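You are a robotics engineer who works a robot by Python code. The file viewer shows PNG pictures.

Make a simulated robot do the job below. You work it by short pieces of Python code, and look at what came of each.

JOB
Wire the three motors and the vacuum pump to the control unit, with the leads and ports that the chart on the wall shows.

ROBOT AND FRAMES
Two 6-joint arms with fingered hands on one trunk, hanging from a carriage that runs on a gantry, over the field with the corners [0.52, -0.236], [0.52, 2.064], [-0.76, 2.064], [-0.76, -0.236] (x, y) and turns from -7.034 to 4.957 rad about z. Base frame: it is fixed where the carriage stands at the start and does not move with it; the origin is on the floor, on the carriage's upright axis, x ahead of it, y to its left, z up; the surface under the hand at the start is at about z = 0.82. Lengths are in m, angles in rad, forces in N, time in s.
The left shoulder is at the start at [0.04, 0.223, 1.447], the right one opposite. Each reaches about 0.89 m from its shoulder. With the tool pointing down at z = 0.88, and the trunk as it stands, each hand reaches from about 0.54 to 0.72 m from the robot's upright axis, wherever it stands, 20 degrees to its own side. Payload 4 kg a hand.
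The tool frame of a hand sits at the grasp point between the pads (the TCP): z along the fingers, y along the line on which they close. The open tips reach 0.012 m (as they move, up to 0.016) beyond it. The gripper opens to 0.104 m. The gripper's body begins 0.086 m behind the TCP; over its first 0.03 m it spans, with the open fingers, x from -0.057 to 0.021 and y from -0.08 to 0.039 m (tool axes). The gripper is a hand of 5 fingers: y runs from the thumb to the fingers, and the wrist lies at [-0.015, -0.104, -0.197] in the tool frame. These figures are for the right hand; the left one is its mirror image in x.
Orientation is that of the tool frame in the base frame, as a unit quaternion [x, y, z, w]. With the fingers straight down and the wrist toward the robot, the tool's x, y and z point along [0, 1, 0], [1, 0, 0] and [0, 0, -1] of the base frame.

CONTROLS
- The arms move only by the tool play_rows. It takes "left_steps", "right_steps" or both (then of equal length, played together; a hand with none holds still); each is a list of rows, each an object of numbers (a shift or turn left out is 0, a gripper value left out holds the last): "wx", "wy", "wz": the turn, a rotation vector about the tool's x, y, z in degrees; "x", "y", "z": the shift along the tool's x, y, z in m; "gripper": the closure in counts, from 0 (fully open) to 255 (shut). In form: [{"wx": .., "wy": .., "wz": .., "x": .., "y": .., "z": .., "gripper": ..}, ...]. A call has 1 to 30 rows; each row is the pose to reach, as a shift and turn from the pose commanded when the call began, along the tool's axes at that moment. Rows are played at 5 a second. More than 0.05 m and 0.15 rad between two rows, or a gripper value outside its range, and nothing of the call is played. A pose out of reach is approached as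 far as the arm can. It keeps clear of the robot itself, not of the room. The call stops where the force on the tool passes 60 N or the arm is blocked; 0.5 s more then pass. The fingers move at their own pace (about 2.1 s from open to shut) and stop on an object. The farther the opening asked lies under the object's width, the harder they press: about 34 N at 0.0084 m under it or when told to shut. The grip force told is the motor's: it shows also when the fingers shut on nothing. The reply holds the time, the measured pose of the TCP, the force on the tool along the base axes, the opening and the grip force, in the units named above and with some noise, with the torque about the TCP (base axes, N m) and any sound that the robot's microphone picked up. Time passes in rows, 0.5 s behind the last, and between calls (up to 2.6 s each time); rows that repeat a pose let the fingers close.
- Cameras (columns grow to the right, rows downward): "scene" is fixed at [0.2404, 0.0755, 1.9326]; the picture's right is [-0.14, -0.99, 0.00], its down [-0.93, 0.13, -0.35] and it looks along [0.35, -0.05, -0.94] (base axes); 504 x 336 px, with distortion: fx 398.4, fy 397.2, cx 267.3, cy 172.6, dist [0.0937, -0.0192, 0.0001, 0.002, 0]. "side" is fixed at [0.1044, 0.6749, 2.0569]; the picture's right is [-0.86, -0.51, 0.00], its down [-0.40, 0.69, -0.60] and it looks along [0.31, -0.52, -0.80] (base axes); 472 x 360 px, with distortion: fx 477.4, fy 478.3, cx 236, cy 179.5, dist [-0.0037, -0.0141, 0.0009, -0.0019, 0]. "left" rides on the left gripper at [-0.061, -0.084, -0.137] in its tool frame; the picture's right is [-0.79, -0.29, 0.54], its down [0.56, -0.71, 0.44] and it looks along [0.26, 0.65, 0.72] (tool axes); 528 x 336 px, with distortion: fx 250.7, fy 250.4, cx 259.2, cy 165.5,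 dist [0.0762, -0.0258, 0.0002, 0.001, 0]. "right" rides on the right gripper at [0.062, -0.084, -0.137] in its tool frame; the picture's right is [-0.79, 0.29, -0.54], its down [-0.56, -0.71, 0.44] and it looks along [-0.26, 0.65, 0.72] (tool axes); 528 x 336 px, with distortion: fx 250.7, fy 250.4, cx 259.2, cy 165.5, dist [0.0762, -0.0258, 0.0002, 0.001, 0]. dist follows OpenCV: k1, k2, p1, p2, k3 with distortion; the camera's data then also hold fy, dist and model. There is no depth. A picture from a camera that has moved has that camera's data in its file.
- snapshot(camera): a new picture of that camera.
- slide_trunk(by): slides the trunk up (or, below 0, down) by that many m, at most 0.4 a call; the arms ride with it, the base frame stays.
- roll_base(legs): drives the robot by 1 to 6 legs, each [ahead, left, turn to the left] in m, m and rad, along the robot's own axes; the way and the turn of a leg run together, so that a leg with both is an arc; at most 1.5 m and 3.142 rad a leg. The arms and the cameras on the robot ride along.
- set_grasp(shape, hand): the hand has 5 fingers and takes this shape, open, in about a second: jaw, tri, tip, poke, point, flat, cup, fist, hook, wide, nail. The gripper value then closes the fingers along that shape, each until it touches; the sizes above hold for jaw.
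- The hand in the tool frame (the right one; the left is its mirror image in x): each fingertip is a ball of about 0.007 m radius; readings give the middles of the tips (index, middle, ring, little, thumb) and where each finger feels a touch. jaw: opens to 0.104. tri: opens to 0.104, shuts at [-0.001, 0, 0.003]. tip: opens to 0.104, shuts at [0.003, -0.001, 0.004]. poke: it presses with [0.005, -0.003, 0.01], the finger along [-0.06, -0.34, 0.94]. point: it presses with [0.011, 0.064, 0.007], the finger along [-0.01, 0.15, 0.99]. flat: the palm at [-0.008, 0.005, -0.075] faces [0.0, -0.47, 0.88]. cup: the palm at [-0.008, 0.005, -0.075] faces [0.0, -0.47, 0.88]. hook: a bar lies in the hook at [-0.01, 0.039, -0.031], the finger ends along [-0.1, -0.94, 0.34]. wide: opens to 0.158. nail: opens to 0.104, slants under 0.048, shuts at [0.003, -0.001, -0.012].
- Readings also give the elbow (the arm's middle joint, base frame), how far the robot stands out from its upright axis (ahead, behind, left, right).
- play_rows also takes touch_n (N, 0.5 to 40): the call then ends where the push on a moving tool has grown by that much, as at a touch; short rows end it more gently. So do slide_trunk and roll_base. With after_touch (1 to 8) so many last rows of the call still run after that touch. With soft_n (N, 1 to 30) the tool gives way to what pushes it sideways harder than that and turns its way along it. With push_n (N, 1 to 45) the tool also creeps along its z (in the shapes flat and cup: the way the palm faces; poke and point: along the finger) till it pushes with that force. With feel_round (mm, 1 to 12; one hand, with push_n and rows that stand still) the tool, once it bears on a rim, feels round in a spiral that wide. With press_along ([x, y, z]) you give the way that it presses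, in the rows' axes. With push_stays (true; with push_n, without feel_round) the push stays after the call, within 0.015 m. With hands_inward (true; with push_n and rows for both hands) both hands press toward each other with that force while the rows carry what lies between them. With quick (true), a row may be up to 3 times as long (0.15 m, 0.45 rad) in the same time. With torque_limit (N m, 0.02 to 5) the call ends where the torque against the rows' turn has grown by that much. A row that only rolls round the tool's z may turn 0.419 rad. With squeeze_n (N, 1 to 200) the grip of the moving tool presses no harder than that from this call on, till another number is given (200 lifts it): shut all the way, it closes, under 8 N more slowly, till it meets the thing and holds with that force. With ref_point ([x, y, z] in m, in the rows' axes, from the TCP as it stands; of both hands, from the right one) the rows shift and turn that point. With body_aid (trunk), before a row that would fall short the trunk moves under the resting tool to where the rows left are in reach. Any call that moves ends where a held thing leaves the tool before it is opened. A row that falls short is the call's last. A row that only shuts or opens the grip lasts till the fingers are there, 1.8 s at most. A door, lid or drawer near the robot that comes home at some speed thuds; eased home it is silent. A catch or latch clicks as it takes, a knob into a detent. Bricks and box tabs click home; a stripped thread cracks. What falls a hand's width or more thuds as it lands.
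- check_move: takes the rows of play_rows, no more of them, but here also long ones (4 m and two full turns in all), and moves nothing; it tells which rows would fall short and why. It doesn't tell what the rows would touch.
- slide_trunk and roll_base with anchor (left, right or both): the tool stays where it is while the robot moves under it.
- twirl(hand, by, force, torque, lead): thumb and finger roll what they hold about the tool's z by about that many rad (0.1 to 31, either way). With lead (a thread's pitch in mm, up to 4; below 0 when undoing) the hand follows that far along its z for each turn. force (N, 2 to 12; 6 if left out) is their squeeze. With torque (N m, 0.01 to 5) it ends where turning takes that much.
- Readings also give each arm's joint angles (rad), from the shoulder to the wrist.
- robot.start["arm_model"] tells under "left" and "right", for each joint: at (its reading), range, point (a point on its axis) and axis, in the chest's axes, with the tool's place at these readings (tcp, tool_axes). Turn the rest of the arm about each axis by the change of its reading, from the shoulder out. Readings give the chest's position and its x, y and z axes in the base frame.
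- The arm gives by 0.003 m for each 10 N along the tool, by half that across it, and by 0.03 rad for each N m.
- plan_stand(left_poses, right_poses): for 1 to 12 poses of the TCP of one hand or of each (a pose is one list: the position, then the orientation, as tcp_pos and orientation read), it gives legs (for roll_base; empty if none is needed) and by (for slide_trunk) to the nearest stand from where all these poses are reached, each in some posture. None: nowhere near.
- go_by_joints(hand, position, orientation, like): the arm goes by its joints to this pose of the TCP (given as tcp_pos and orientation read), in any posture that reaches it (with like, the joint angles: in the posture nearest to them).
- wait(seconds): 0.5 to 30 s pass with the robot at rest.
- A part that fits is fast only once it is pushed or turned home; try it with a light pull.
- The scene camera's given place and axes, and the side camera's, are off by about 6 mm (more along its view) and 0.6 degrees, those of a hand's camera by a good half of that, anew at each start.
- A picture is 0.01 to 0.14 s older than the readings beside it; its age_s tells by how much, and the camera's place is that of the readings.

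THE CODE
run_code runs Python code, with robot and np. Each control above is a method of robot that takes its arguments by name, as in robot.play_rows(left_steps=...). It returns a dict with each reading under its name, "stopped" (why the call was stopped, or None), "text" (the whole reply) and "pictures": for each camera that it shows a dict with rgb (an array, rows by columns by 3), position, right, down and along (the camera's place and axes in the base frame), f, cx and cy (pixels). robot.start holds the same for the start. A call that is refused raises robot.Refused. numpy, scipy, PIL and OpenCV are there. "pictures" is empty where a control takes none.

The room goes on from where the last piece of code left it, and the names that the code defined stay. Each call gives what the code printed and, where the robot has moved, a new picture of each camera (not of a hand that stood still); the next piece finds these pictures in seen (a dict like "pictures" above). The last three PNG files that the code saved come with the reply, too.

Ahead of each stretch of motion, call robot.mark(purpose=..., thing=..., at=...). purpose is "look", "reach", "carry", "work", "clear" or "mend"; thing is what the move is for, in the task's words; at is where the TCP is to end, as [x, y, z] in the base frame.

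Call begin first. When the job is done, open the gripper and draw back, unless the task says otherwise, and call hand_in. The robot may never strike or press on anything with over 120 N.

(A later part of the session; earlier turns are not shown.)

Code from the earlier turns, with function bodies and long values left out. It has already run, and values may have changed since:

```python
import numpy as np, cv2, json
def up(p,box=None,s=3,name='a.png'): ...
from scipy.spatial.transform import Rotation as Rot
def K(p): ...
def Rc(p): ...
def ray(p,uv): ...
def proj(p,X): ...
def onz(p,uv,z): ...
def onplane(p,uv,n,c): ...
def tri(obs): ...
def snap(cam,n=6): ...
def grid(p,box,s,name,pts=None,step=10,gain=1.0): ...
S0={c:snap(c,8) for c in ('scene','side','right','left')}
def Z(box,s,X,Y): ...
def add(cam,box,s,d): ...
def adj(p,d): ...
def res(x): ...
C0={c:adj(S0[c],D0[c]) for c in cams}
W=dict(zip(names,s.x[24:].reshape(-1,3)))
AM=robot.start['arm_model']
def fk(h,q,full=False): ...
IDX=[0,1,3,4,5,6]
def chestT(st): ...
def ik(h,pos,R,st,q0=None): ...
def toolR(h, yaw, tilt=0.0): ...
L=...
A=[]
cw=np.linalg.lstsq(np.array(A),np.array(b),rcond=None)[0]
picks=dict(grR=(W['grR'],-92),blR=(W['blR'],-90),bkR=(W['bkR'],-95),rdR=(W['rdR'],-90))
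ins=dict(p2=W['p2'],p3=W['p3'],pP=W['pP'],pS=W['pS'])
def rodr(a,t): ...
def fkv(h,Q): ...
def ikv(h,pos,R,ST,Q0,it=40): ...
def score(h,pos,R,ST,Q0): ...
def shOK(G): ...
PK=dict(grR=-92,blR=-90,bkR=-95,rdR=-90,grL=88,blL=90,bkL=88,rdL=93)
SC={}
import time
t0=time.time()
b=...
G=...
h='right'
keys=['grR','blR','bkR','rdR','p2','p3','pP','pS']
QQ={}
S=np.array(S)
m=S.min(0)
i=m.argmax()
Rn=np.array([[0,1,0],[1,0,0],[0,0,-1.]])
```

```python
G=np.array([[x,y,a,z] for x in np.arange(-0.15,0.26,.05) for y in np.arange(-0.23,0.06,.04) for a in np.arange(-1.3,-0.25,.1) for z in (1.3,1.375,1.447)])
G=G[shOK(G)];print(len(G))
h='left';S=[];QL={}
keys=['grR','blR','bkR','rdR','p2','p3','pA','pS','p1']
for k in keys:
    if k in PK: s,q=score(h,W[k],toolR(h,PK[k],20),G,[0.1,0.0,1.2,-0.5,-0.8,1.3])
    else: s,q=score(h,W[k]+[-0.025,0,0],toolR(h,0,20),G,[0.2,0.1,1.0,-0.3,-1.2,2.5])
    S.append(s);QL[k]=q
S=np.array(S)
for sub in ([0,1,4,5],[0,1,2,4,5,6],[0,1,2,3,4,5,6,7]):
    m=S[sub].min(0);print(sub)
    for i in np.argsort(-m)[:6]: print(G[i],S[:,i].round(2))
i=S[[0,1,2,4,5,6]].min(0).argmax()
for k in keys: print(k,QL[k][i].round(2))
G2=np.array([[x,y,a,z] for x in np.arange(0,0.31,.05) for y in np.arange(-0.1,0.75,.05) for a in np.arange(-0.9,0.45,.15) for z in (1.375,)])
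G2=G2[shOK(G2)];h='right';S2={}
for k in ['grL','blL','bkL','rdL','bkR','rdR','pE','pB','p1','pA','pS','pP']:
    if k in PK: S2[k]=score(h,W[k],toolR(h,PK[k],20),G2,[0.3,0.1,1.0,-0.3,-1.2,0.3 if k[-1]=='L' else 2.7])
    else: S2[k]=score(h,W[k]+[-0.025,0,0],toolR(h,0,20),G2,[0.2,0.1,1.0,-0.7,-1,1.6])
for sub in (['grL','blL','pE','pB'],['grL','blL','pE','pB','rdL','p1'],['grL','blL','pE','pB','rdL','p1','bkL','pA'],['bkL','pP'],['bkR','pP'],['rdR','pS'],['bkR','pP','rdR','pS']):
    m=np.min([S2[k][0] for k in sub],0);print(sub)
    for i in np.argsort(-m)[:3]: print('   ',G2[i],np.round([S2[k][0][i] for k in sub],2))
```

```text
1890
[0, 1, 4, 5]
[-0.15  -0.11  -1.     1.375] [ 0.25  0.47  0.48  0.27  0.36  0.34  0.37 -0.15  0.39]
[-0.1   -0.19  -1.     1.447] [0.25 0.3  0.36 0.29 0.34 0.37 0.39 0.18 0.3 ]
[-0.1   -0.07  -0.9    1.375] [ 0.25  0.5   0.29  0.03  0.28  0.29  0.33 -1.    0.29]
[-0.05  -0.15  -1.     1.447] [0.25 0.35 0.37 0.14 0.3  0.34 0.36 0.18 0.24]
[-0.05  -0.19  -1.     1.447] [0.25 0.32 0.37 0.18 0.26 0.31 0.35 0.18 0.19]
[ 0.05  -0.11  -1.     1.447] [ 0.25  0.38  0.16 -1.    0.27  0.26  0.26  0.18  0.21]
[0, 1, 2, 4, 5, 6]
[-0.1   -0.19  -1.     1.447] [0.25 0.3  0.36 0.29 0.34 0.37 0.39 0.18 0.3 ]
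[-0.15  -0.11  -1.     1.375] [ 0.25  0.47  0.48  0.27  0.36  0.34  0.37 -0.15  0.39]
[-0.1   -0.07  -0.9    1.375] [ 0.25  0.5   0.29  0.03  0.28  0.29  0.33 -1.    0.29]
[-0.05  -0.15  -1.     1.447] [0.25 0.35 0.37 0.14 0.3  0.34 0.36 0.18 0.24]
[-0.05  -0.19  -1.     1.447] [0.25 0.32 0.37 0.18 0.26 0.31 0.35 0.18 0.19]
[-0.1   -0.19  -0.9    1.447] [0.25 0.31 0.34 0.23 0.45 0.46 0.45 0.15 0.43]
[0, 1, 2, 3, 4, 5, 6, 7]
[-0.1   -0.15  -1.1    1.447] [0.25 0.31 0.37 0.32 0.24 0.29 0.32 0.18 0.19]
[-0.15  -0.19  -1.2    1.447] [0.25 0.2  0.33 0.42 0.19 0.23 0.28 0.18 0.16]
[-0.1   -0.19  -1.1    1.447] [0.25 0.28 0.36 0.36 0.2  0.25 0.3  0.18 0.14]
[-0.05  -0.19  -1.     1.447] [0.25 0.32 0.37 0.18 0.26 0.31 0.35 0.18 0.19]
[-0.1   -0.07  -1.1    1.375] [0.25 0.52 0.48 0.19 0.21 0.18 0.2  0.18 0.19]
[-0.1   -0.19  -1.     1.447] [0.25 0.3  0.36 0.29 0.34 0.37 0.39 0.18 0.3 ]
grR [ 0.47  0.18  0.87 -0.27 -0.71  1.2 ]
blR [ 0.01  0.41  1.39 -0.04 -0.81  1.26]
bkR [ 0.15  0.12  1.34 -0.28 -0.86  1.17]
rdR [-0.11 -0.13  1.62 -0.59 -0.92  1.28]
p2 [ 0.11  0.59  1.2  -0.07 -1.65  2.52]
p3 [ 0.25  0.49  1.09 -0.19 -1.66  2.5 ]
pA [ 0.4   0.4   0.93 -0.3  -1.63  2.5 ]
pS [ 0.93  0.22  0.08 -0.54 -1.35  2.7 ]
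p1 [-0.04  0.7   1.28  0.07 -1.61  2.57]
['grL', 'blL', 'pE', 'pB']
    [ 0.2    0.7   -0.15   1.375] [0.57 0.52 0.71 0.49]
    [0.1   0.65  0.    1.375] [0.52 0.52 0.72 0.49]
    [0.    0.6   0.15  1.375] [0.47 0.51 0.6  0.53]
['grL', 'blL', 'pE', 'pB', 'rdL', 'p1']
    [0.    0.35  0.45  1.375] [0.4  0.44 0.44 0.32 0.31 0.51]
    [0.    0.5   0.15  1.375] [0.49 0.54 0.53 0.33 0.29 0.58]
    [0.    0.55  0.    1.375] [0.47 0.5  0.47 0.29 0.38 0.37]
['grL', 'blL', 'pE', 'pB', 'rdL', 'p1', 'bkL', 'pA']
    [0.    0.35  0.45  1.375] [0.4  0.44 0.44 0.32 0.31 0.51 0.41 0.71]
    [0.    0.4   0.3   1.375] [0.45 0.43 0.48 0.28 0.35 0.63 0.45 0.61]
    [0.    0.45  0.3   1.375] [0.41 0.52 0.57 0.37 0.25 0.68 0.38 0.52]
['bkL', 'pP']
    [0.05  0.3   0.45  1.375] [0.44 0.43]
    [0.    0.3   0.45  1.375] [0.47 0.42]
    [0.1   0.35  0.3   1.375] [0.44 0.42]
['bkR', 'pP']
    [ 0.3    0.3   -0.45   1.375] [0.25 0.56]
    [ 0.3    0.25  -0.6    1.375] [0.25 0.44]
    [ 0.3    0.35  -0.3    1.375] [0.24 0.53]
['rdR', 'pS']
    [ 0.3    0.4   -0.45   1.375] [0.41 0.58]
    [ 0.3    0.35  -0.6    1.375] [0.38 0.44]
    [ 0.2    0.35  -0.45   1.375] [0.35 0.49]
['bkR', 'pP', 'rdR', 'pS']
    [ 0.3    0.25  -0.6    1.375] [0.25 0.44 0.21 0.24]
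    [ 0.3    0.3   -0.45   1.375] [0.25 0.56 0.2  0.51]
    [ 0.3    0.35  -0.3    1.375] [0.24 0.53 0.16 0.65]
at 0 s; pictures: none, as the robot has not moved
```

```python
robot.mark(purpose="reach",thing="green lead's right plug",at=[0.547,-0.418,0.835])
r=robot.set_grasp(shape='tip',hand='right');print(r['text'])
a=snap('side',4);b=snap('right',4)
grid(a,(260,0,390,110),8,'a.png');grid(b,(0,0,528,336),2,'b.png',step=50)
```

```text
clock: 0.9
left_tcp_pos: [0.5924, 0.4252, 1.0518]
left_orientation: [0.707, 0.707, 0.0, 0.0]
left_ft_force: [-0.8, -0.1, -0.1]
left_moment: [-0.01, 0.02, -0.02]
left_width: 0.104
left_finger_force: 0.0
left_shape: jaw
left_fingertips: [[-0.0105, 0.0573, 0.003], [0.01, 0.0593, 0.0028], [0.0312, 0.0591, -0.0003], [0.0553, 0.055, -0.0177], [-0.0003, -0.0593, 0.002]]
left_joint angles: [0.398, 0.41, 0.0, 1.529, 0.414, -1.285, -0.017]
left_elbow: [0.1907, 0.3595, 1.1667]
right_tcp_pos: [0.461, -0.2991, 1.1736]
right_orientation: [0.707, 0.707, 0.0, 0.0]
right_ft_force: [0.2, 0.0, -0.3]
right_moment: [0.02, -0.01, 0.01]
right_width: 0.099
right_finger_force: 0.1
right_shape: tip
right_fingertips: [[0.0109, 0.0575, 0.0025], [-0.0096, -0.0028, -0.0425], [-0.026, -0.008, -0.0524], [-0.0415, -0.0095, -0.0552], [0.0001, -0.0585, 0.0025]]
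right_joint angles: [0.255, 0.187, 0.0, 2.306, 0.183, -1.904, 0.133]
right_elbow: [0.1546, -0.29, 1.1274]
trunk travel left (down, up): [-0.7, 0.1]
robot x, y, heading: [0.001, 0.0017, -0.003]
stands out: [0.668, 0.094, 0.487, 0.362]
chest position: [0.0004, -0.0005, 1.4467]
chest axes: [[1.0, 0.0, 0.0], [0.0, 1.0, 0.0], [0.0, 0.0, 1.0]]
at 1 s; pictures: scene, right, side, a.png, b.png
```

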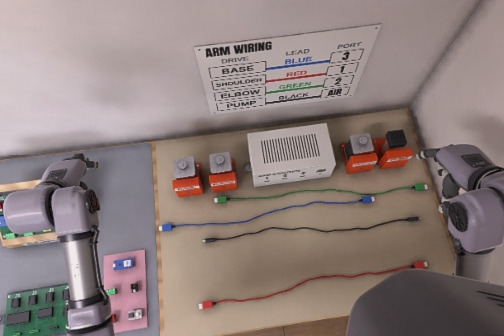

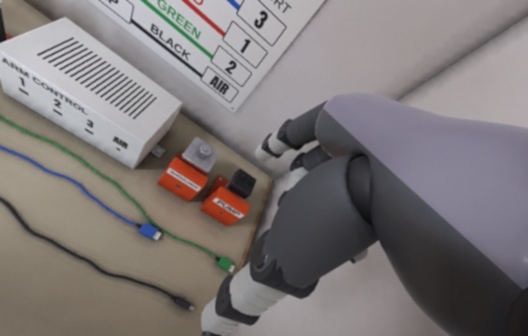

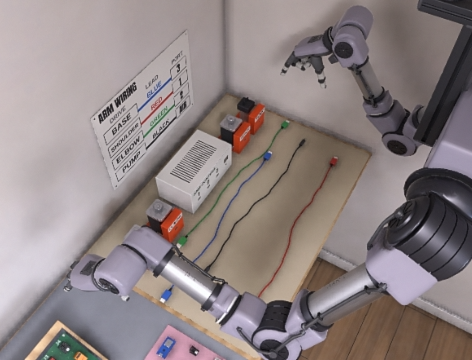

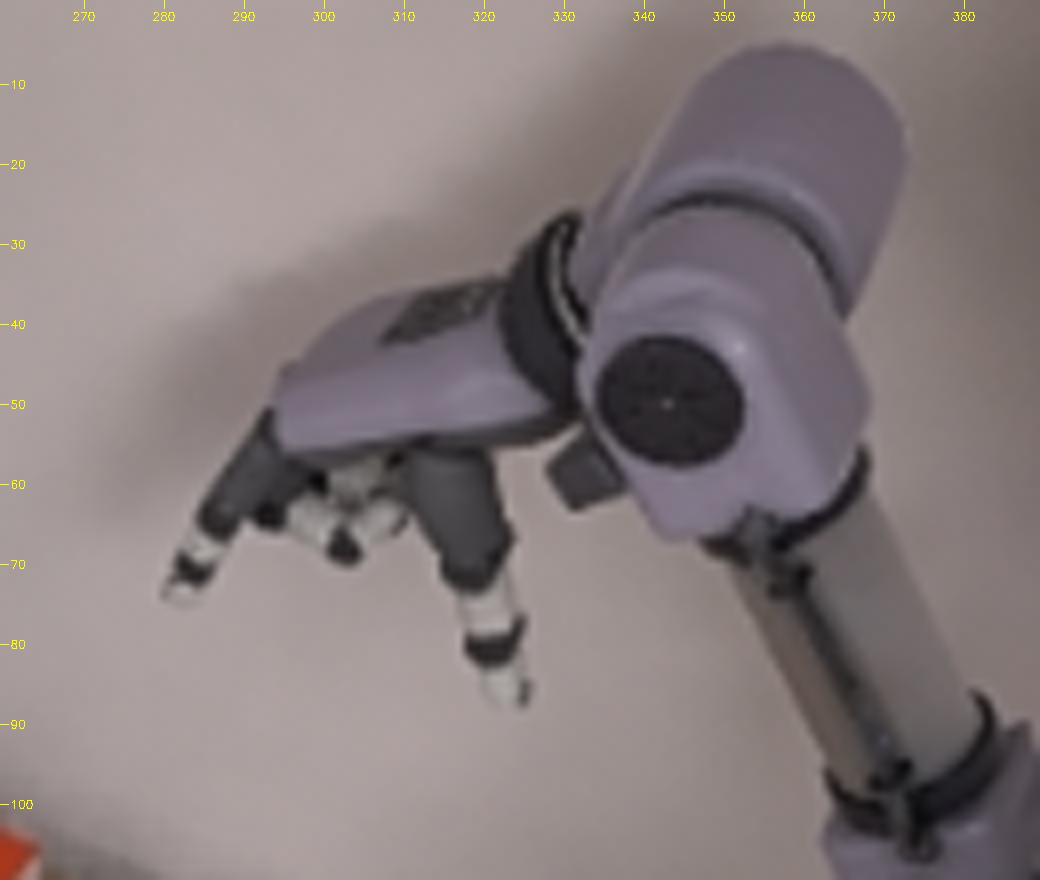

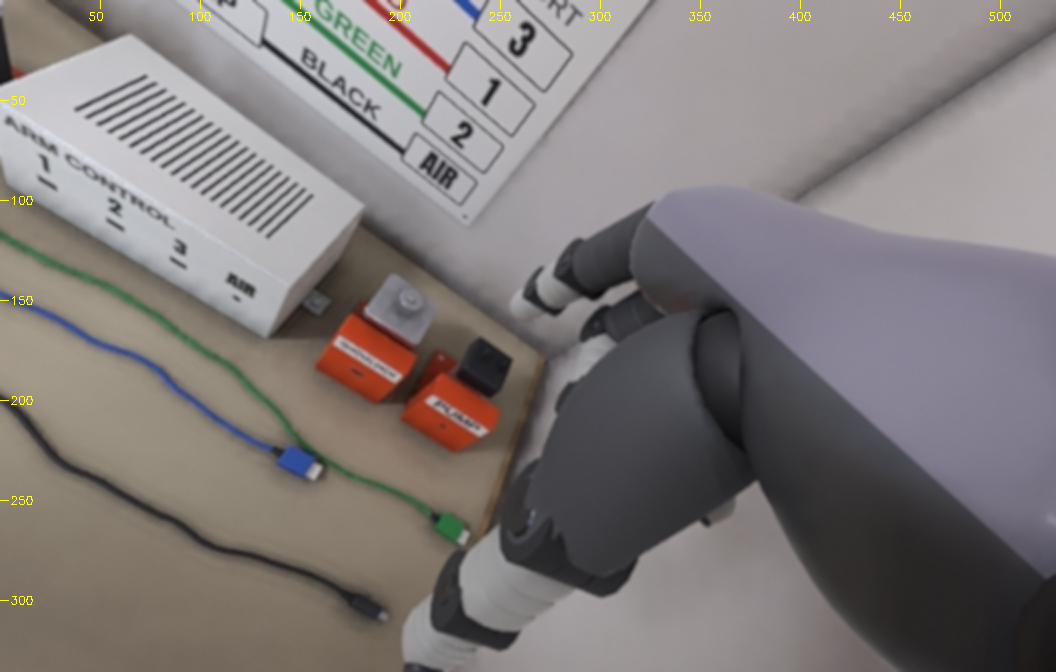

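```python
G=np.array([[x,y,a,z] for x in (0.33,0.36,0.39,0.42,0.45,0.48) for y in np.arange(0.22,0.46,.025) for a in np.arange(-0.7,-0.14,.06) for z in (1.33,1.37,1.41,1.447)])
h='right';S=[];QQ={}
keys=['grR','blR','bkR','rdR','p2','p3','pP','pS']
for k in keys:
    if k in PK: s,q=score(h,W[k],toolR(h,PK[k],25),G,[0.3,0.0,0.9,-0.6,-1.5,2.7])
    else: s,q=score(h,W[k]+[-0.025,0,0],toolR(h,0,25),G,[0.2,0.1,1.0,-0.7,-1,1.6])
    S.append(s);QQ[k]=q
S=np.array(S);m=S.min(0)
for z in np.unique(G[:,3]):
  for x in np.unique(G[:,0]):
    i=np.where((G[:,0]==x)&(G[:,3]==z),m,-2).argmax();print(G[i],S[:,i].round(2))
for rx in (0,-20,-37,-55):
  R=Rn@Rot.from_euler('x',-rx,degrees=True).as_matrix()
  for p in [(0.25,0.28,1.0),(0.15,0.28,1.0),(0.1,0.28,1.0),(0.05,0.28,1.02),(0.0,0.28,1.05),(0.1,0.2,1.0)]:
    q,e,mm,Pw=ikv('left',p,R,[0,0,0,1.447],[-0.7,0.2,2.2,0.2,-1.3,0])
    if e<0.003: print(rx,R[:,2].round(2),p,q.round(2),e.round(4),Pw[0,2].round(2),Pw[0,4].round(2))
```

```text
[ 0.33  0.22 -0.7   1.33] [ 0.05  0.06  0.2   0.18 -1.   -1.    0.33  0.08]
[ 0.36   0.345 -0.4    1.33 ] [-0.01  0.07  0.21  0.11  0.05  0.27  0.55  0.65]
[ 0.39   0.345 -0.4    1.33 ] [0.21 0.05 0.2  0.03 0.07 0.32 0.52 0.63]
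[ 0.42   0.345 -0.46   1.33 ] [0.25 0.07 0.22 0.09 0.05 0.31 0.51 0.61]
[ 0.45  0.37 -0.52  1.33] [0.11 0.13 0.3  0.21 0.17 0.36 0.49 0.58]
[ 0.48  0.37 -0.58  1.33] [0.15 0.16 0.33 0.27 0.18 0.34 0.48 0.56]
[ 0.33  0.22 -0.7   1.37] [-1.    0.08  0.24  0.28 -1.   -1.    0.34  0.11]
[ 0.36  0.32 -0.34  1.37] [0.08 0.11 0.16 0.01 0.06 0.26 0.49 0.59]
[ 0.39  0.32 -0.4   1.37] [0.16 0.13 0.2  0.06 0.03 0.24 0.48 0.57]
[ 0.42   0.345 -0.4    1.37 ] [0.13 0.15 0.21 0.04 0.17 0.39 0.42 0.52]
[ 0.45   0.345 -0.46   1.37 ] [0.18 0.18 0.25 0.1  0.17 0.39 0.41 0.51]
[ 0.48   0.345 -0.52   1.37 ] [0.21 0.2  0.29 0.16 0.17 0.39 0.41 0.49]
[ 0.33  0.22 -0.7   1.41] [-1.    0.07  0.13  0.36 -1.   -1.    0.35  0.15]
[ 0.36   0.295 -0.34   1.41 ] [-0.14  0.1   0.11  0.02  0.04  0.21  0.44  0.52]
[ 0.39   0.295 -0.4    1.41 ] [0.06 0.14 0.14 0.07 0.02 0.19 0.43 0.5 ]
[ 0.42  0.32 -0.4   1.41] [0.03 0.15 0.16 0.06 0.13 0.31 0.38 0.47]
[ 0.45  0.32 -0.46  1.41] [0.1  0.2  0.19 0.1  0.13 0.31 0.37 0.45]
[ 0.48  0.32 -0.52  1.41] [0.14 0.24 0.23 0.16 0.14 0.32 0.36 0.43]
[ 0.33   0.22  -0.7    1.447] [-1.   -1.   -1.    0.27 -1.   -1.    0.35  0.18]
[ 0.36   0.22  -0.7    1.447] [-1.    0.02  0.08  0.29 -1.   -1.    0.37  0.21]
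[ 0.39   0.22  -0.7    1.447] [-1.    0.09  0.14  0.3  -1.   -1.    0.37  0.25]
[ 0.42   0.27  -0.4    1.447] [0.11 0.08 0.08 0.02 0.05 0.19 0.35 0.41]
[ 0.45   0.27  -0.46   1.447] [0.14 0.12 0.12 0.07 0.06 0.19 0.33 0.39]
[ 0.48   0.27  -0.52   1.447] [0.18 0.16 0.16 0.11 0.07 0.2  0.32 0.37]
0 [ 0.  0. -1.] (0.25, 0.28, 1.0) [[-0.73  0.08  2.48  0.02 -1.1   0.07]] [0.] [-0.17  0.25  1.17] [0.15 0.3  1.2 ]
-20 [-0.34  0.   -0.94] (0.25, 0.28, 1.0) [[-0.44  0.07  2.43  0.05 -1.69  0.06]] [0.] [-0.08  0.25  1.12] [0.22 0.3  1.22]
-37 [-0.6  0.  -0.8] (0.15, 0.28, 1.0) [[-0.57  0.08  2.49  0.07 -1.93  0.07]] [0.] [-0.12  0.25  1.14] [0.19 0.3  1.22]
at 1 s; pictures: none, as the robot has not moved
```

```python
from scipy.spatial.transform import Slerp
ST={'r':r}
def pose(h='right',r=None):
    r=ST['r'] if r is None else r
    return np.array(r[h+'_tcp_pos'],float),Rot.from_quat(r[h+'_orientation']).as_matrix()
def stand(r=None):
    r=ST['r'] if r is None else r
    c=r['chest position'];a=np.array(r['chest axes'])[0]
    return np.array([c[0],c[1],np.arctan2(a[1],a[0]),c[2]])
def rel(p0,R0,p,R,g=None):
    d=R0.T@(np.array(p)-p0);w=np.degrees(Rot.from_matrix(R0.T@R).as_rotvec())
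    o=dict(x=float(d[0]),y=float(d[1]),z=float(d[2]),wx=float(w[0]),wy=float(w[1]),wz=float(w[2]))
    if g is not None:o['gripper']=int(round(g))
    return o
def path(way,h='right',v=0.035,w=0.12,n=None,ease=True,start=None,smooth=0.12):
    p0,R0=pose(h) if start is None else start
    Ps=[p0]+[np.array(a[0],float) for a in way];Rs=[R0]+[a[1] for a in way]
    seg=[max(np.linalg.norm(Ps[i+1]-Ps[i])/v,Rot.from_matrix(Rs[i].T@Rs[i+1]).magnitude()/w,1e-3) for i in range(len(way))]
    T=np.r_[0,np.cumsum(seg)];sl=Slerp(T,Rot.from_matrix(Rs));Ps=np.array(Ps)
    if n is None:n=max(1,int(np.ceil(T[-1]+(2 if ease and T[-1]>1.5 else 0))))
    sp=np.ones(n)
    if ease and n>=4: sp[0]=sp[-1]=0.35;sp[1]=sp[-2]=0.75
    s=np.clip(np.cumsum(sp)/sp.sum()*T[-1],0,T[-1])
    out=[]
    for t in s:
        dl=min(smooth*T[-1],1.5,t,T[-1]-t);tt=np.clip(t+dl*np.linspace(-1,1,7),0,T[-1])
        out.append((np.array([np.interp(tt,T,Ps[:,k]).mean() for k in range(3)]),sl(tt).mean().as_matrix()))
    return out
def rows(pl,h='right',g=None):
    p0,R0=pose(h);return [rel(p0,R0,p,R,g) for p,R in pl]
def simq(pl,h='right',st=None,q0=None,verbose=True):
    st=stand() if st is None else st
    q=np.array(ST['r'][h+'_joint angles'])[IDX] if q0 is None else q0;o=[]
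    for p,R in pl:
        Q,e,m,Pw=ikv(h,p,R,st,q,25);q=Q[0];o.append((q,e[0],m[0].min(),Pw[0]))
    if verbose:
        allP=np.array([a[3] for a in o])
        print(h,len(pl),'rows; max err %.4f min margin %.2f'%(max(a[1] for a in o),min(a[2] for a in o)),'end q',q.round(2),'joints min y %.3f max x %.3f min z %.3f'%(allP[:,:,1].min(),allP[:,:,0].max(),allP[:,:,2].min()),'elbow',o[-1][3][2].round(2),'wrist',o[-1][3][4].round(2))
    return o
def show(r,h='right'):
    ST['r']=r
    print('t',r['clock'],'stopped:',r['stopped'],'| pos',r[h+'_tcp_pos'],'q',r[h+'_orientation'],'F',r[h+'_ft_force'],'M',r[h+'_moment'],'w',r[h+'_width'],'grip',r[h+'_finger_force'])
    known=('clock','left_','right_tcp','right_ori','right_ft','right_moment','right_width','right_finger_force','right_shape','right_elbow','trunk travel','robot x','stands out','chest')
    for l in r['text'].split('\n'):
        if not l.startswith(known): print('   ',l)
    return r
def Rz(d): return Rot.from_euler('z',d,degrees=True).as_matrix()
SZ=np.array([0.45,0.33,-0.47,1.40])
def toW(p,st): return np.r_[Rz(np.degrees(st[2]))[:2,:2]@np.array(p[:2])+st[:2],p[2]-1.4467+st[3]]
for p,yw in [((0.17,0.15,0.985),-70),((0.19,0.16,0.99),-65),((0.2,0.17,0.995),-60)]:
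    pl=path([(p,Rz(yw)@Rn)],'left');o=simq(pl,'left');print('   world',toW(p,SZ),toW(o[-1][3][4],SZ))
for p,yw in [((0.33,-0.33,1.05),27),((0.36,-0.33,1.08),27),((0.3,-0.34,1.05),0),((0.33,-0.34,1.08),0)]:
    pl=path([(p,toolR('right',yw,25))]);o=simq(pl);print('   world',toW(p,SZ))
```

```text
left 17 rows; max err 0.0120 min margin 0.00 end q [-0.71 -0.19  2.51  0.49 -1.66 -1.27] joints min y 0.152 max x 0.512 min z 1.129 elbow [-0.16  0.16  1.17] wrist [0.15 0.25 1.17]
   world [0.6695 0.3867 0.9383] [0.6969 0.4873 1.1268]
left 16 rows; max err 0.0122 min margin 0.00 end q [-0.67 -0.13  2.51  0.5  -1.62 -1.14] joints min y 0.152 max x 0.512 min z 1.134 elbow [-0.15  0.18  1.16] wrist [0.16 0.26 1.18]
   world [0.6919 0.3866 0.9433] [0.7106 0.4894 1.1317]
left 16 rows; max err 0.0174 min margin 0.00 end q [-0.67 -0.07  2.51  0.51 -1.56 -1.02] joints min y 0.152 max x 0.512 min z 1.135 elbow [-0.15  0.2   1.16] wrist [0.16 0.27 1.18]
   world [0.7053 0.391  0.9483] [0.7153 0.4951 1.1331]
right 12 rows; max err 0.0000 min margin 0.07 end q [-0.5   0.    2.39 -0.42 -1.25  1.25] joints min y -0.316 max x 0.383 min z 1.106 elbow [-0.1  -0.22  1.13] wrist [ 0.2  -0.28  1.22]
   world [ 0.5948 -0.1137  1.0033]
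right 12 rows; max err 0.0000 min margin 0.08 end q [-0.35 -0.    2.41 -0.4  -1.4   1.18] joints min y -0.316 max x 0.384 min z 1.104 elbow [-0.05 -0.22  1.11] wrist [ 0.23 -0.28  1.25]
   world [ 0.6215 -0.1273  1.0333]
right 16 rows; max err 0.0000 min margin 0.08 end q [-0.46 -0.25  2.32 -0.81 -1.34  1.53] joints min y -0.314 max x 0.384 min z 1.101 elbow [-0.08 -0.14  1.13] wrist [ 0.2  -0.24  1.22]
   world [ 0.5635 -0.109   1.0033]
right 16 rows; max err 0.0000 min margin 0.10 end q [-0.31 -0.25  2.33 -0.82 -1.47  1.43] joints min y -0.314 max x 0.385 min z 1.102 elbow [-0.03 -0.14  1.12] wrist [ 0.23 -0.24  1.25]
   world [ 0.5902 -0.1226  1.0333]
at 1 s; pictures: none, as the robot has not moved
```

```python
SZ=np.array([0.44,0.33,-0.45,1.40])
plL=path([((0.40,0.30,1.04),Rz(-25)@Rn),((0.175,0.17,0.968),Rz(-68)@Rn)],'left',n=18)
plR=path([((0.31,-0.335,1.05),toolR('right',0,25))],n=18)
simq(plL,'left');simq(plR)
c=robot.check_move(left_steps=rows(plL,'left'),right_steps=rows(plR));print(c['text'])
```

```text
left 18 rows; max err 0.0000 min margin 0.02 end q [-0.73 -0.02  2.49  0.58 -1.51 -1.16] joints min y 0.152 max x 0.512 min z 1.121 elbow [-0.17  0.22  1.17] wrist [0.15 0.27 1.17]
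right 18 rows; max err 0.0000 min margin 0.10 end q [-0.43 -0.27  2.3  -0.83 -1.34  1.52] joints min y -0.314 max x 0.385 min z 1.101 elbow [-0.07 -0.13  1.13] wrist [ 0.21 -0.23  1.22]
right hand would fall short: row 14, 15, 16, 17, 18 (row 14: the arm would meet the robot's body; short by 0.01 m and 0.087 rad; the last pose is in reach with the trunk moved by 0.05 m; with body_aid the robot looks for a place from which the rows are in reach)
left fingertips at the last pose, as now bent (base frame): [[0.187, 0.112, 0.965], [0.206, 0.119, 0.964], [0.226, 0.126, 0.968], [0.247, 0.139, 0.986], [0.153, 0.224, 0.966]]
right fingertips at the last pose, as now bent (base frame): [[0.322, -0.393, 1.052], [0.283, -0.332, 1.085], [0.264, -0.328, 1.087], [0.249, -0.326, 1.083], [0.311, -0.277, 1.048]]
at 1 s; pictures: scene, side
```

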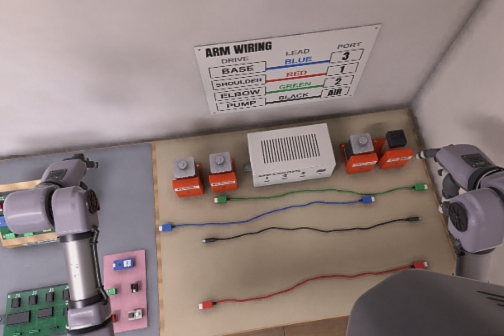

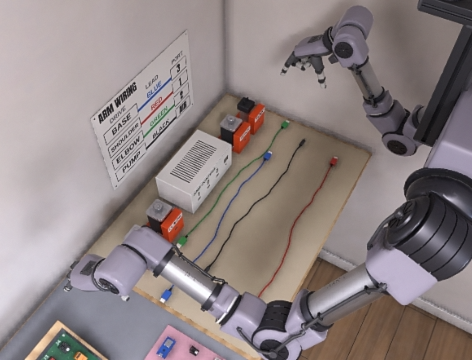

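```python
def toCur(p,R,S):
    C=stand();Rr=Rz(np.degrees(C[2]-S[2]))
    return Rr@(np.array(p)-S[[0,1,3]])+C[[0,1,3]],Rr@R
def chk(way,S,h='right'):
    pl=[toCur(p,R,S) for p,R in way]
    c=robot.check_move(**{h+'_steps':rows(pl,h)})
    return c['text'].split('\n')[0]
def PI(k,t=25): return (W[k]+[-0.02,0,0],toolR('right',0,t))
def PP(k,t=25,dz=0): return (W[k]+[0,0,dz],toolR('right',PK[k],t))
for S in [SZ,np.array([0.44,0.38,-0.42,1.36]),np.array([0.44,0.42,-0.4,1.36])]:
    print(S)
    for a,b in [('grR','p2'),('blR','p3'),('bkR','pP'),('rdR','pS')]:
        way=[(np.array([0.5,-0.25,0.98]),toolR('right',-10,25)),PP(a,dz=0.06),PP(a),PP(a,dz=0.06),(W[b]+[-0.1,0,0.02],toolR('right',0,25)),PI(b)]
        q=[ikv('right',*w,S,[0.1,0.1,1.2,-0.5,-1.2,2.2])[0][0].round(2) for w in (way[2],way[4],way[5])]
        print('  ',a,b,q,chk(way,S))
```

```text
[ 0.44  0.33 -0.45  1.4 ]
   grR p2 [array([ 0.61,  0.36,  0.37, -0.41, -1.35,  2.78]), array([-0.83, -0.15,  2.09, -0.71, -0.66,  1.56]), array([-0.6 , -0.27,  1.94, -0.77, -0.71,  1.47])] right hand would fall short: row 1, 6 (row 1: the arm can't take that pose from this posture; short by 0.117 m and 0.541 rad; another posture of the arm reaches the last pose; with body_aid the robot looks for a place from which the rows are in reach)
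   blR p3 [array([ 0.07,  0.19,  1.27, -0.45, -1.76,  2.79]), array([-0.78,  0.08,  2.08, -0.59, -0.76,  1.67]), array([-0.53, -0.08,  1.93, -0.62, -0.8 ,  1.51])] right hand would fall short: row 1 (row 1: the arm can't take that pose from this posture; short by 0.117 m and 0.541 rad; another posture of the arm reaches the last pose; with body_aid the robot looks for a place from which the rows are in reach)
   bkR pP [array([ 0.15,  0.44,  1.01, -0.2 , -1.6 ,  2.8 ]), array([-0.5 ,  0.82,  1.59, -0.  , -0.58,  1.87]), array([-0.19,  0.59,  1.46,  0.01, -0.7 ,  1.55])] right hand would fall short: row 1 (row 1: the arm can't take that pose from this posture; short by 0.117 m and 0.541 rad; another posture of the arm reaches the last pose; with body_aid the robot looks for a place from which the rows are in reach)
   rdR pS [array([-0.32,  0.64,  1.4 ,  0.03, -1.54,  2.89]), array([-0.66,  0.69,  1.84, -0.24, -0.73,  1.98]), array([-0.35,  0.43,  1.72, -0.21, -0.82,  1.64])] right hand would fall short: row 1, 2 (row 1: the arm can't take that pose from this posture; short by 0.117 m and 0.541 rad; another posture of the arm reaches the last pose; with body_aid the robot looks for a place from which the rows are in reach)
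[ 0.44  0.38 -0.42  1.36]
   grR p2 [array([ 0.79,  0.45,  0.11, -0.44, -1.23,  2.74]), array([-0.84,  0.11,  2.22, -0.56, -0.86,  1.65]), array([-0.57, -0.08,  2.08, -0.58, -0.91,  1.45])] right hand would fall short: row 1, 2, 3 (row 1: the arm can't take that pose from this posture; short by 0.19 m and 0.838 rad; another posture of the arm reaches the last pose; with body_aid the robot looks for a place from which the rows are in reach)
   blR p3 [array([ 0.1 ,  0.33,  1.31, -0.32, -1.83,  2.75]), array([-0.83,  0.39,  2.18, -0.46, -0.92,  1.86]), array([-0.52,  0.14,  2.05, -0.45, -0.98,  1.55])] right hand would fall short: row 1, 2 (row 1: the arm can't take that pose from this posture; short by 0.19 m and 0.838 rad; another posture of the arm reaches the last pose; with body_aid the robot looks for a place from which the rows are in reach)
   bkR pP [array([ 0.2 ,  0.56,  0.98, -0.11, -1.62,  2.73]), array([-0.6 ,  1.05,  1.55,  0.1 , -0.51,  2.04]), array([-0.19,  0.75,  1.45,  0.18, -0.71,  1.56])] right hand would fall short: row 1, 2 (row 1: the arm can't take that pose from this posture; short by 0.19 m and 0.838 rad; another posture of the arm reaches the last pose; with body_aid the robot looks for a place from which the rows are in reach)
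   rdR pS [array([-0.35,  0.81,  1.4 ,  0.21, -1.54,  2.9 ]), array([-0.84,  1.07,  1.83, -0.21, -0.69,  2.39]), array([-0.38,  0.66,  1.75, -0.05, -0.85,  1.74])] right hand would fall short: row 1, 2, 3, 4 (row 1: the arm can't take that pose from this posture; short by 0.19 m and 0.838 rad; another posture of the arm reaches the last pose; with body_aid the robot looks for a place from which the rows are in reach)
[ 0.44  0.42 -0.4   1.36]
   grR p2 [array([ 0.83,  0.49,  0.03, -0.41, -1.15,  2.67]), array([-0.85,  0.35,  2.19, -0.5 , -0.91,  1.87]), array([-0.55,  0.11,  2.06, -0.49, -0.97,  1.57])] right hand would fall short: row 1, 2, 3, 4 (row 1: the arm can't take that pose from this posture; short by 0.229 m and 0.925 rad; another posture of the arm reaches the last pose; with body_aid the robot looks for a place from which the rows are in reach)
   blR p3 [array([ 0.15,  0.4 ,  1.2 , -0.25, -1.77,  2.74]), array([-0.86,  0.63,  2.12, -0.4 , -0.91,  2.09]), array([-0.52,  0.32,  2.01, -0.36, -0.98,  1.68])] right hand would fall short: row 1, 2 (row 1: the arm can't take that pose from this posture; short by 0.229 m and 0.925 rad; another posture of the arm reaches the last pose; with body_aid the robot looks for a place from which the rows are in reach)
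   bkR pP [array([ 0.34,  0.59,  0.72, -0.13, -1.48,  2.69]), array([-0.51,  1.05,  1.42,  0.25, -0.45,  1.87]), array([-0.11,  0.79,  1.31,  0.29, -0.64,  1.46])] right hand would fall short: row 1, 2 (row 1: the arm can't take that pose from this posture; short by 0.229 m and 0.925 rad; another posture of the arm reaches the last pose; with body_aid the robot looks for a place from which the rows are in reach)
   rdR pS [array([-0.26,  0.83,  1.23,  0.23, -1.46,  2.82]), array([-0.86,  1.16,  1.71, -0.21, -0.58,  2.52]), array([-0.36,  0.75,  1.65,  0.03, -0.78,  1.77])] right hand would fall short: row 1, 2, 3, 4, 5 (row 1: the arm can't take that pose from this posture; short by 0.229 m and 0.925 rad; another posture of the arm reaches the last pose; with body_aid the robot looks for a place from which the rows are in reach)
at 1 s; pictures: scene, side
```

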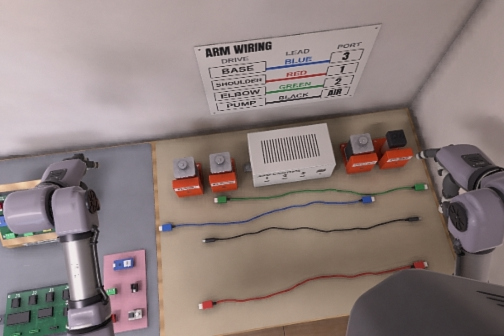

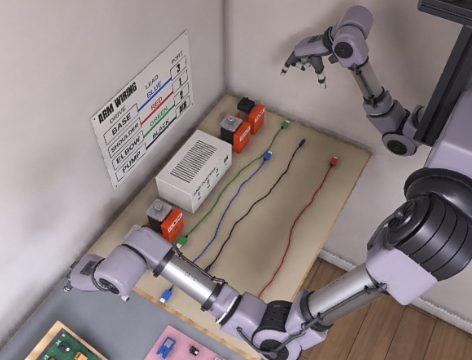

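```python
def score2(pos,R,G,Q0):
    Q,e,m,Pw=ikv('right',pos,R,G,Q0)
    m=m.copy();m[:,2]=np.minimum(m[:,2],(Q[:,2]-0.15)*0.7);m[:,1]=np.minimum(m[:,1],Q[:,1]+0.21)
    s=np.minimum(m.min(1),np.abs(Q[:,4])*0.7-0.1)
    return np.where(e<2e-3,s,-1),Q
G=np.array([[x,y,a,z] for x in (0.42,0.44,0.46) for y in np.arange(0.3,0.44,.015) for a in np.arange(-0.6,-0.24,.04) for z in (1.34,1.36,1.38,1.40,1.42)])
P8=[PP('grR',dz=0.003),PP('blR',dz=0.04),PP('bkR',dz=0.04),PP('rdR',dz=0.03),PI('p2'),(W['p2']+[-0.09,0,0.01],toolR('right',0,25)),PI('p3')]
S=np.array([score2(*w,G,[0.1,0.1,1.2,-0.5,-1.2,2.2])[0] for w in P8])
for sub in ([0,1,2,4,5,6],[0,1,2,3,4,5,6]):
    m=S[sub].min(0)
    for x in np.unique(G[:,0]):
        for i in np.argsort(-np.where(G[:,0]==x,m,-2))[:3]: print(G[i],S[:,i].round(2))
    print()
```

```text
[ 0.42   0.345 -0.32   1.4  ] [ 0.17  0.08  0.12 -1.    0.07  0.17  0.27]
[ 0.42  0.36 -0.36  1.38] [ 0.08  0.06  0.19 -1.    0.08  0.19  0.29]
[ 0.42   0.345 -0.28   1.4  ] [ 0.22  0.07  0.06 -1.    0.1   0.19  0.3 ]
[ 0.44  0.36 -0.32  1.4 ] [ 0.12  0.1   0.12 -1.    0.15  0.27  0.35]
[ 0.44   0.345 -0.32   1.4  ] [ 0.23  0.08  0.09 -1.    0.1   0.2   0.3 ]
[ 0.44  0.36 -0.4   1.38] [ 0.15  0.08  0.22 -1.    0.08  0.21  0.28]
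[ 0.46  0.36 -0.36  1.4 ] [ 0.18  0.12  0.15 -1.    0.15  0.26  0.35]
[ 0.46   0.345 -0.36   1.42 ] [ 0.14  0.14  0.13 -1.    0.11  0.23  0.3 ]
[ 0.46   0.345 -0.36   1.4  ] [ 0.25  0.1   0.12 -1.    0.1   0.22  0.3 ]

[ 0.42   0.375 -0.44   1.34 ] [0.06 0.02 0.19 0.07 0.03 0.18 0.26]
[ 0.42  0.36 -0.44  1.36] [ 0.07  0.05  0.21  0.08 -0.01  0.11  0.2 ]
[ 0.42   0.345 -0.4    1.38 ] [ 0.18  0.06  0.22  0.   -0.01  0.09  0.19]
[ 0.44   0.375 -0.48   1.34 ] [0.13 0.03 0.21 0.12 0.03 0.2  0.26]
[ 0.44  0.36 -0.44  1.36] [0.23 0.04 0.21 0.02 0.02 0.16 0.24]
[ 0.44  0.33 -0.4   1.42] [0.07 0.16 0.17 0.01 0.01 0.11 0.18]
[ 0.46   0.375 -0.48   1.36 ] [0.09 0.08 0.26 0.11 0.09 0.26 0.31]
[ 0.46  0.39 -0.48  1.34] [0.06 0.05 0.24 0.1  0.14 0.26 0.38]
[ 0.46  0.36 -0.48  1.38] [0.09 0.12 0.29 0.11 0.04 0.19 0.25]
at 1 s; pictures: none, as the robot has not moved
```

```python
SZ=np.array([0.45,0.355,-0.36,1.40])
plR=path([((0.32,-0.36,1.045),toolR('right',12,25))],n=18)
simq(plR)
c=robot.check_move(left_steps=rows(plL,'left'),right_steps=rows(plR));print(c['text'])
def leg(S):
    C=stand();th=S[2]-C[2];d=(Rz(-np.degrees(C[2]))[:2,:2])@(np.array(S[:2])-C[:2])
    if abs(th)>1e-4:
        V=np.array([[np.sin(th),-(1-np.cos(th))],[1-np.cos(th),np.sin(th)]])/th;d=np.linalg.solve(V,d)
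    return [float(d[0]),float(d[1]),float(th)]
V={}   # stored hand-camera views
def view(name,n=6,cam='right'):
    p=snap(cam,n);p['tcp']=pose();p['rd']={k:v for k,v in ST['r'].items() if k!='pictures'};V[name]=p;return p
S0['right']['tcp']=pose('right',robot.start);V['v0']=S0['right']
if 'short' not in c['text']:
    robot.mark(purpose="reach",thing="green lead's right plug",at=[0.547,-0.418,0.835])
    rr=rows(plR)
    for i,a in enumerate(rr): a['gripper']=int(min(165,165*(i+1)/12))
    r=show(robot.play_rows(left_steps=rows(plL,'left'),right_steps=rr))
    print(r['left_tcp_pos'],r['stands out'])
    view('v1')
    if r['stopped'] is None:
        r=show(robot.roll_base(legs=[leg([0.14,0.27,-0.1])]));print(r['robot x, y, heading'],stand())
        view('v2')
        grid(V['v1'],(0,0,528,336),2,'a.png',step=50);grid(V['v2'],(0,0,528,336),2,'b.png',step=50)
```

```text
right 18 rows; max err 0.0000 min margin 0.09 end q [-0.48  0.01  2.34 -0.56 -1.34  1.5 ] joints min y -0.317 max x 0.385 min z 1.105 elbow [-0.09 -0.23  1.13] wrist [ 0.2  -0.28  1.22]
every row is in reach
left fingertips at the last pose, as now bent (base frame): [[0.187, 0.112, 0.965], [0.206, 0.119, 0.964], [0.226, 0.126, 0.968], [0.247, 0.139, 0.986], [0.153, 0.224, 0.966]]
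right fingertips at the last pose, as now bent (base frame): [[0.343, -0.414, 1.047], [0.293, -0.362, 1.08], [0.274, -0.362, 1.082], [0.258, -0.364, 1.078], [0.309, -0.303, 1.043]]
t 5.0 stopped: None | pos [0.3187, -0.3614, 1.0459] q [0.971, 0.104, 0.215, -0.023] F [-0.2, -0.1, -0.3] M [-0.02, 0.04, -0.01] w 0.0351 grip 0.0
    right_fingertips: [[0.0085, 0.0251, 0.0045], [-0.0104, -0.0037, -0.0474], [-0.0262, -0.008, -0.0555], [-0.0424, -0.0099, -0.0619], [0.0002, -0.0265, 0.0032]]
    right_joint angles: [-0.485, 0.024, 0.0, 2.339, -0.546, -1.34, 1.508]
    left joints allow a turn about the tool's z of: [0.524, -0.175]
    right joints allow a turn about the tool's z of: [0.698, -1.047]
[0.1755, 0.1683, 0.9666] [0.344, 0.229, 0.32, 0.414]
t 7.2 stopped: None | pos [0.4252, -0.1145, 1.0461] q [0.975, 0.06, 0.216, -0.013] F [0.2, 0.0, 0.2] M [0.02, -0.02, 0.01] w 0.0351 grip 0.0
    right_fingertips: [[0.0085, 0.0251, 0.0045], [-0.0104, -0.0037, -0.0474], [-0.0262, -0.008, -0.0555], [-0.0424, -0.0099, -0.0619], [0.0002, -0.0265, 0.0032]]
    right_joint angles: [-0.482, 0.023, 0.0, 2.339, -0.548, -1.342, 1.503]
[0.1395, 0.2754, -0.087] [ 0.1399  0.2733 -0.0898  1.4469]
at 7 s; pictures: scene, right, left, side, a.png, b.png
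```

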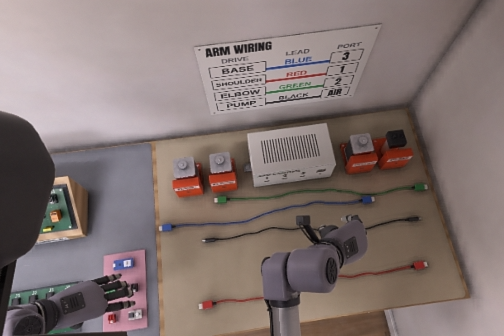

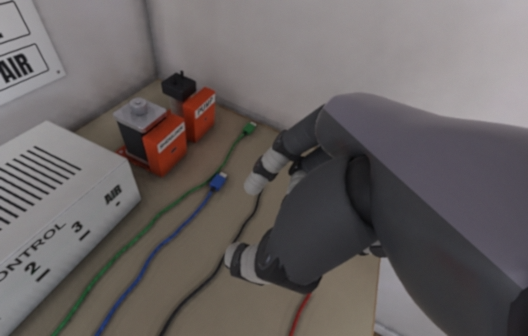

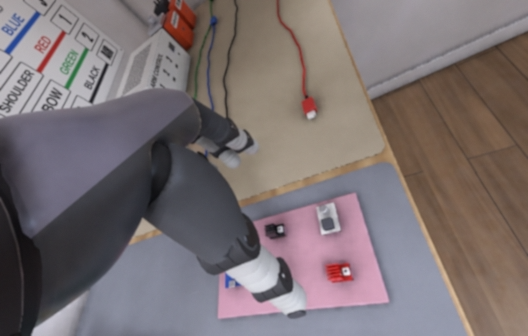

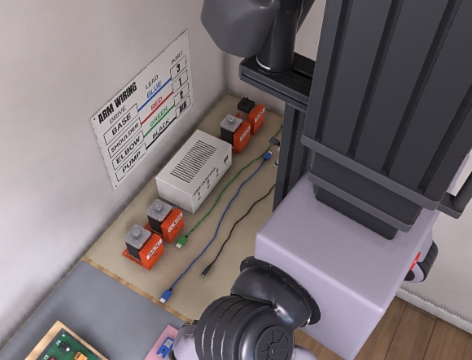

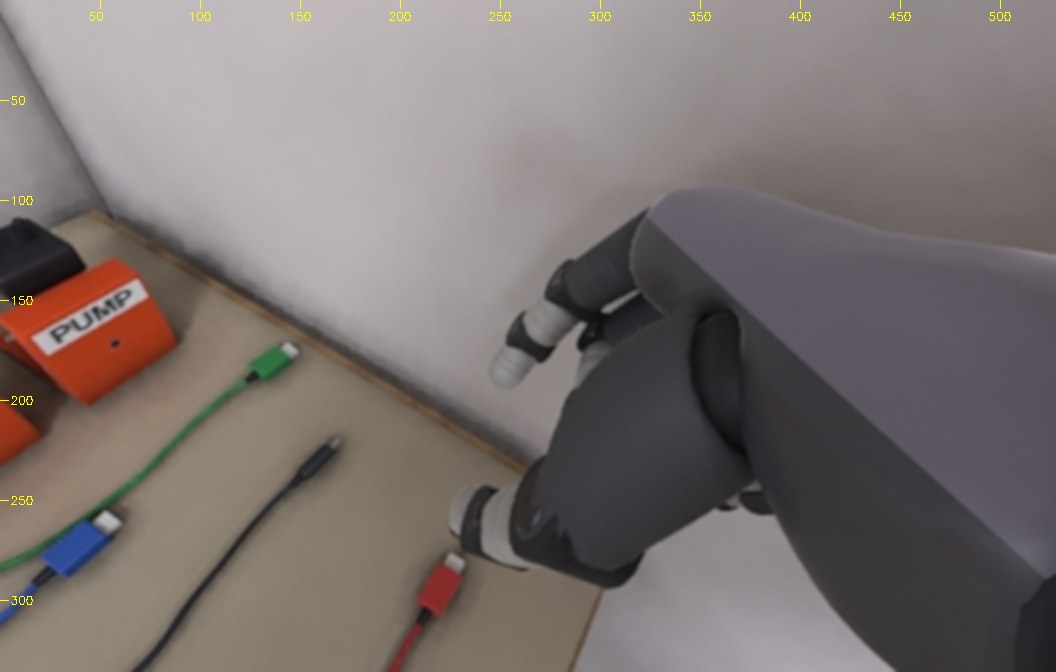

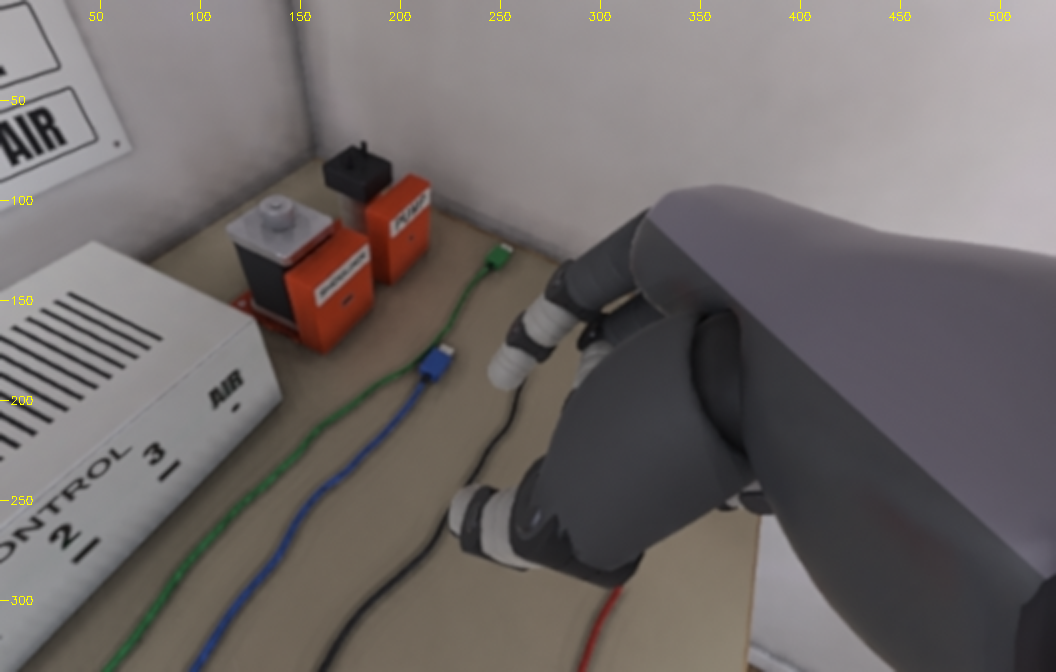

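```python
VL1=snap('left',6);SC1=snap('scene',6);SD1=snap('side',6)
r=show(robot.roll_base(legs=[leg(SZ)]));print(r['robot x, y, heading'],stand(),r['left_tcp_pos'],r['left_ft_force'])
view('v3')
if r['stopped'] is None:
    r=show(robot.slide_trunk(by=float(SZ[3]-stand()[3])));print(stand(),r['left_tcp_pos'],r['left_ft_force'])
    view('v4')
grid(VL1,(280,70,340,135),14,'a.png');grid(V['v1'],(20,150,260,320),5,'b.png');grid(V['v4'],(0,0,528,336),2,'c.png',step=50)
```

```text
t 9.4 stopped: None | pos [0.6149, -0.0958, 1.0443] q [0.974, -0.074, 0.214, 0.017] F [0.8, 0.1, 0.1] M [0.0, -0.01, -0.04] w 0.0351 grip 0.0
    right_fingertips: [[0.0085, 0.0251, 0.0045], [-0.0104, -0.0037, -0.0474], [-0.0262, -0.008, -0.0555], [-0.0424, -0.0099, -0.0619], [0.0002, -0.0265, 0.0032]]
    right_joint angles: [-0.482, 0.023, 0.0, 2.339, -0.548, -1.342, 1.503]
[0.4468, 0.3541, -0.36] [ 0.4457  0.3555 -0.3654  1.446 ] [0.6683, 0.4507, 0.9658] [-0.2, -0.4, -0.4]
t 10.6 stopped: None | pos [0.6176, -0.0951, 1.0006] q [0.974, -0.074, 0.216, 0.016] F [-0.3, 0.5, -0.5] M [0.01, 0.0, 0.0] w 0.0351 grip 0.2
    right_fingertips: [[0.0085, 0.0251, 0.0045], [-0.0104, -0.0037, -0.0474], [-0.0262, -0.008, -0.0555], [-0.0424, -0.0099, -0.0619], [0.0002, -0.0265, 0.0032]]
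    right_joint angles: [-0.483, 0.021, 0.0, 2.334, -0.548, -1.337, 1.506]
[ 0.4455  0.3569 -0.3655  1.4027] [0.6698, 0.4523, 0.9213] [-0.1, -0.3, 1.0]
at 11 s; pictures: scene, right, left, side, a.png, b.png, c.png
```

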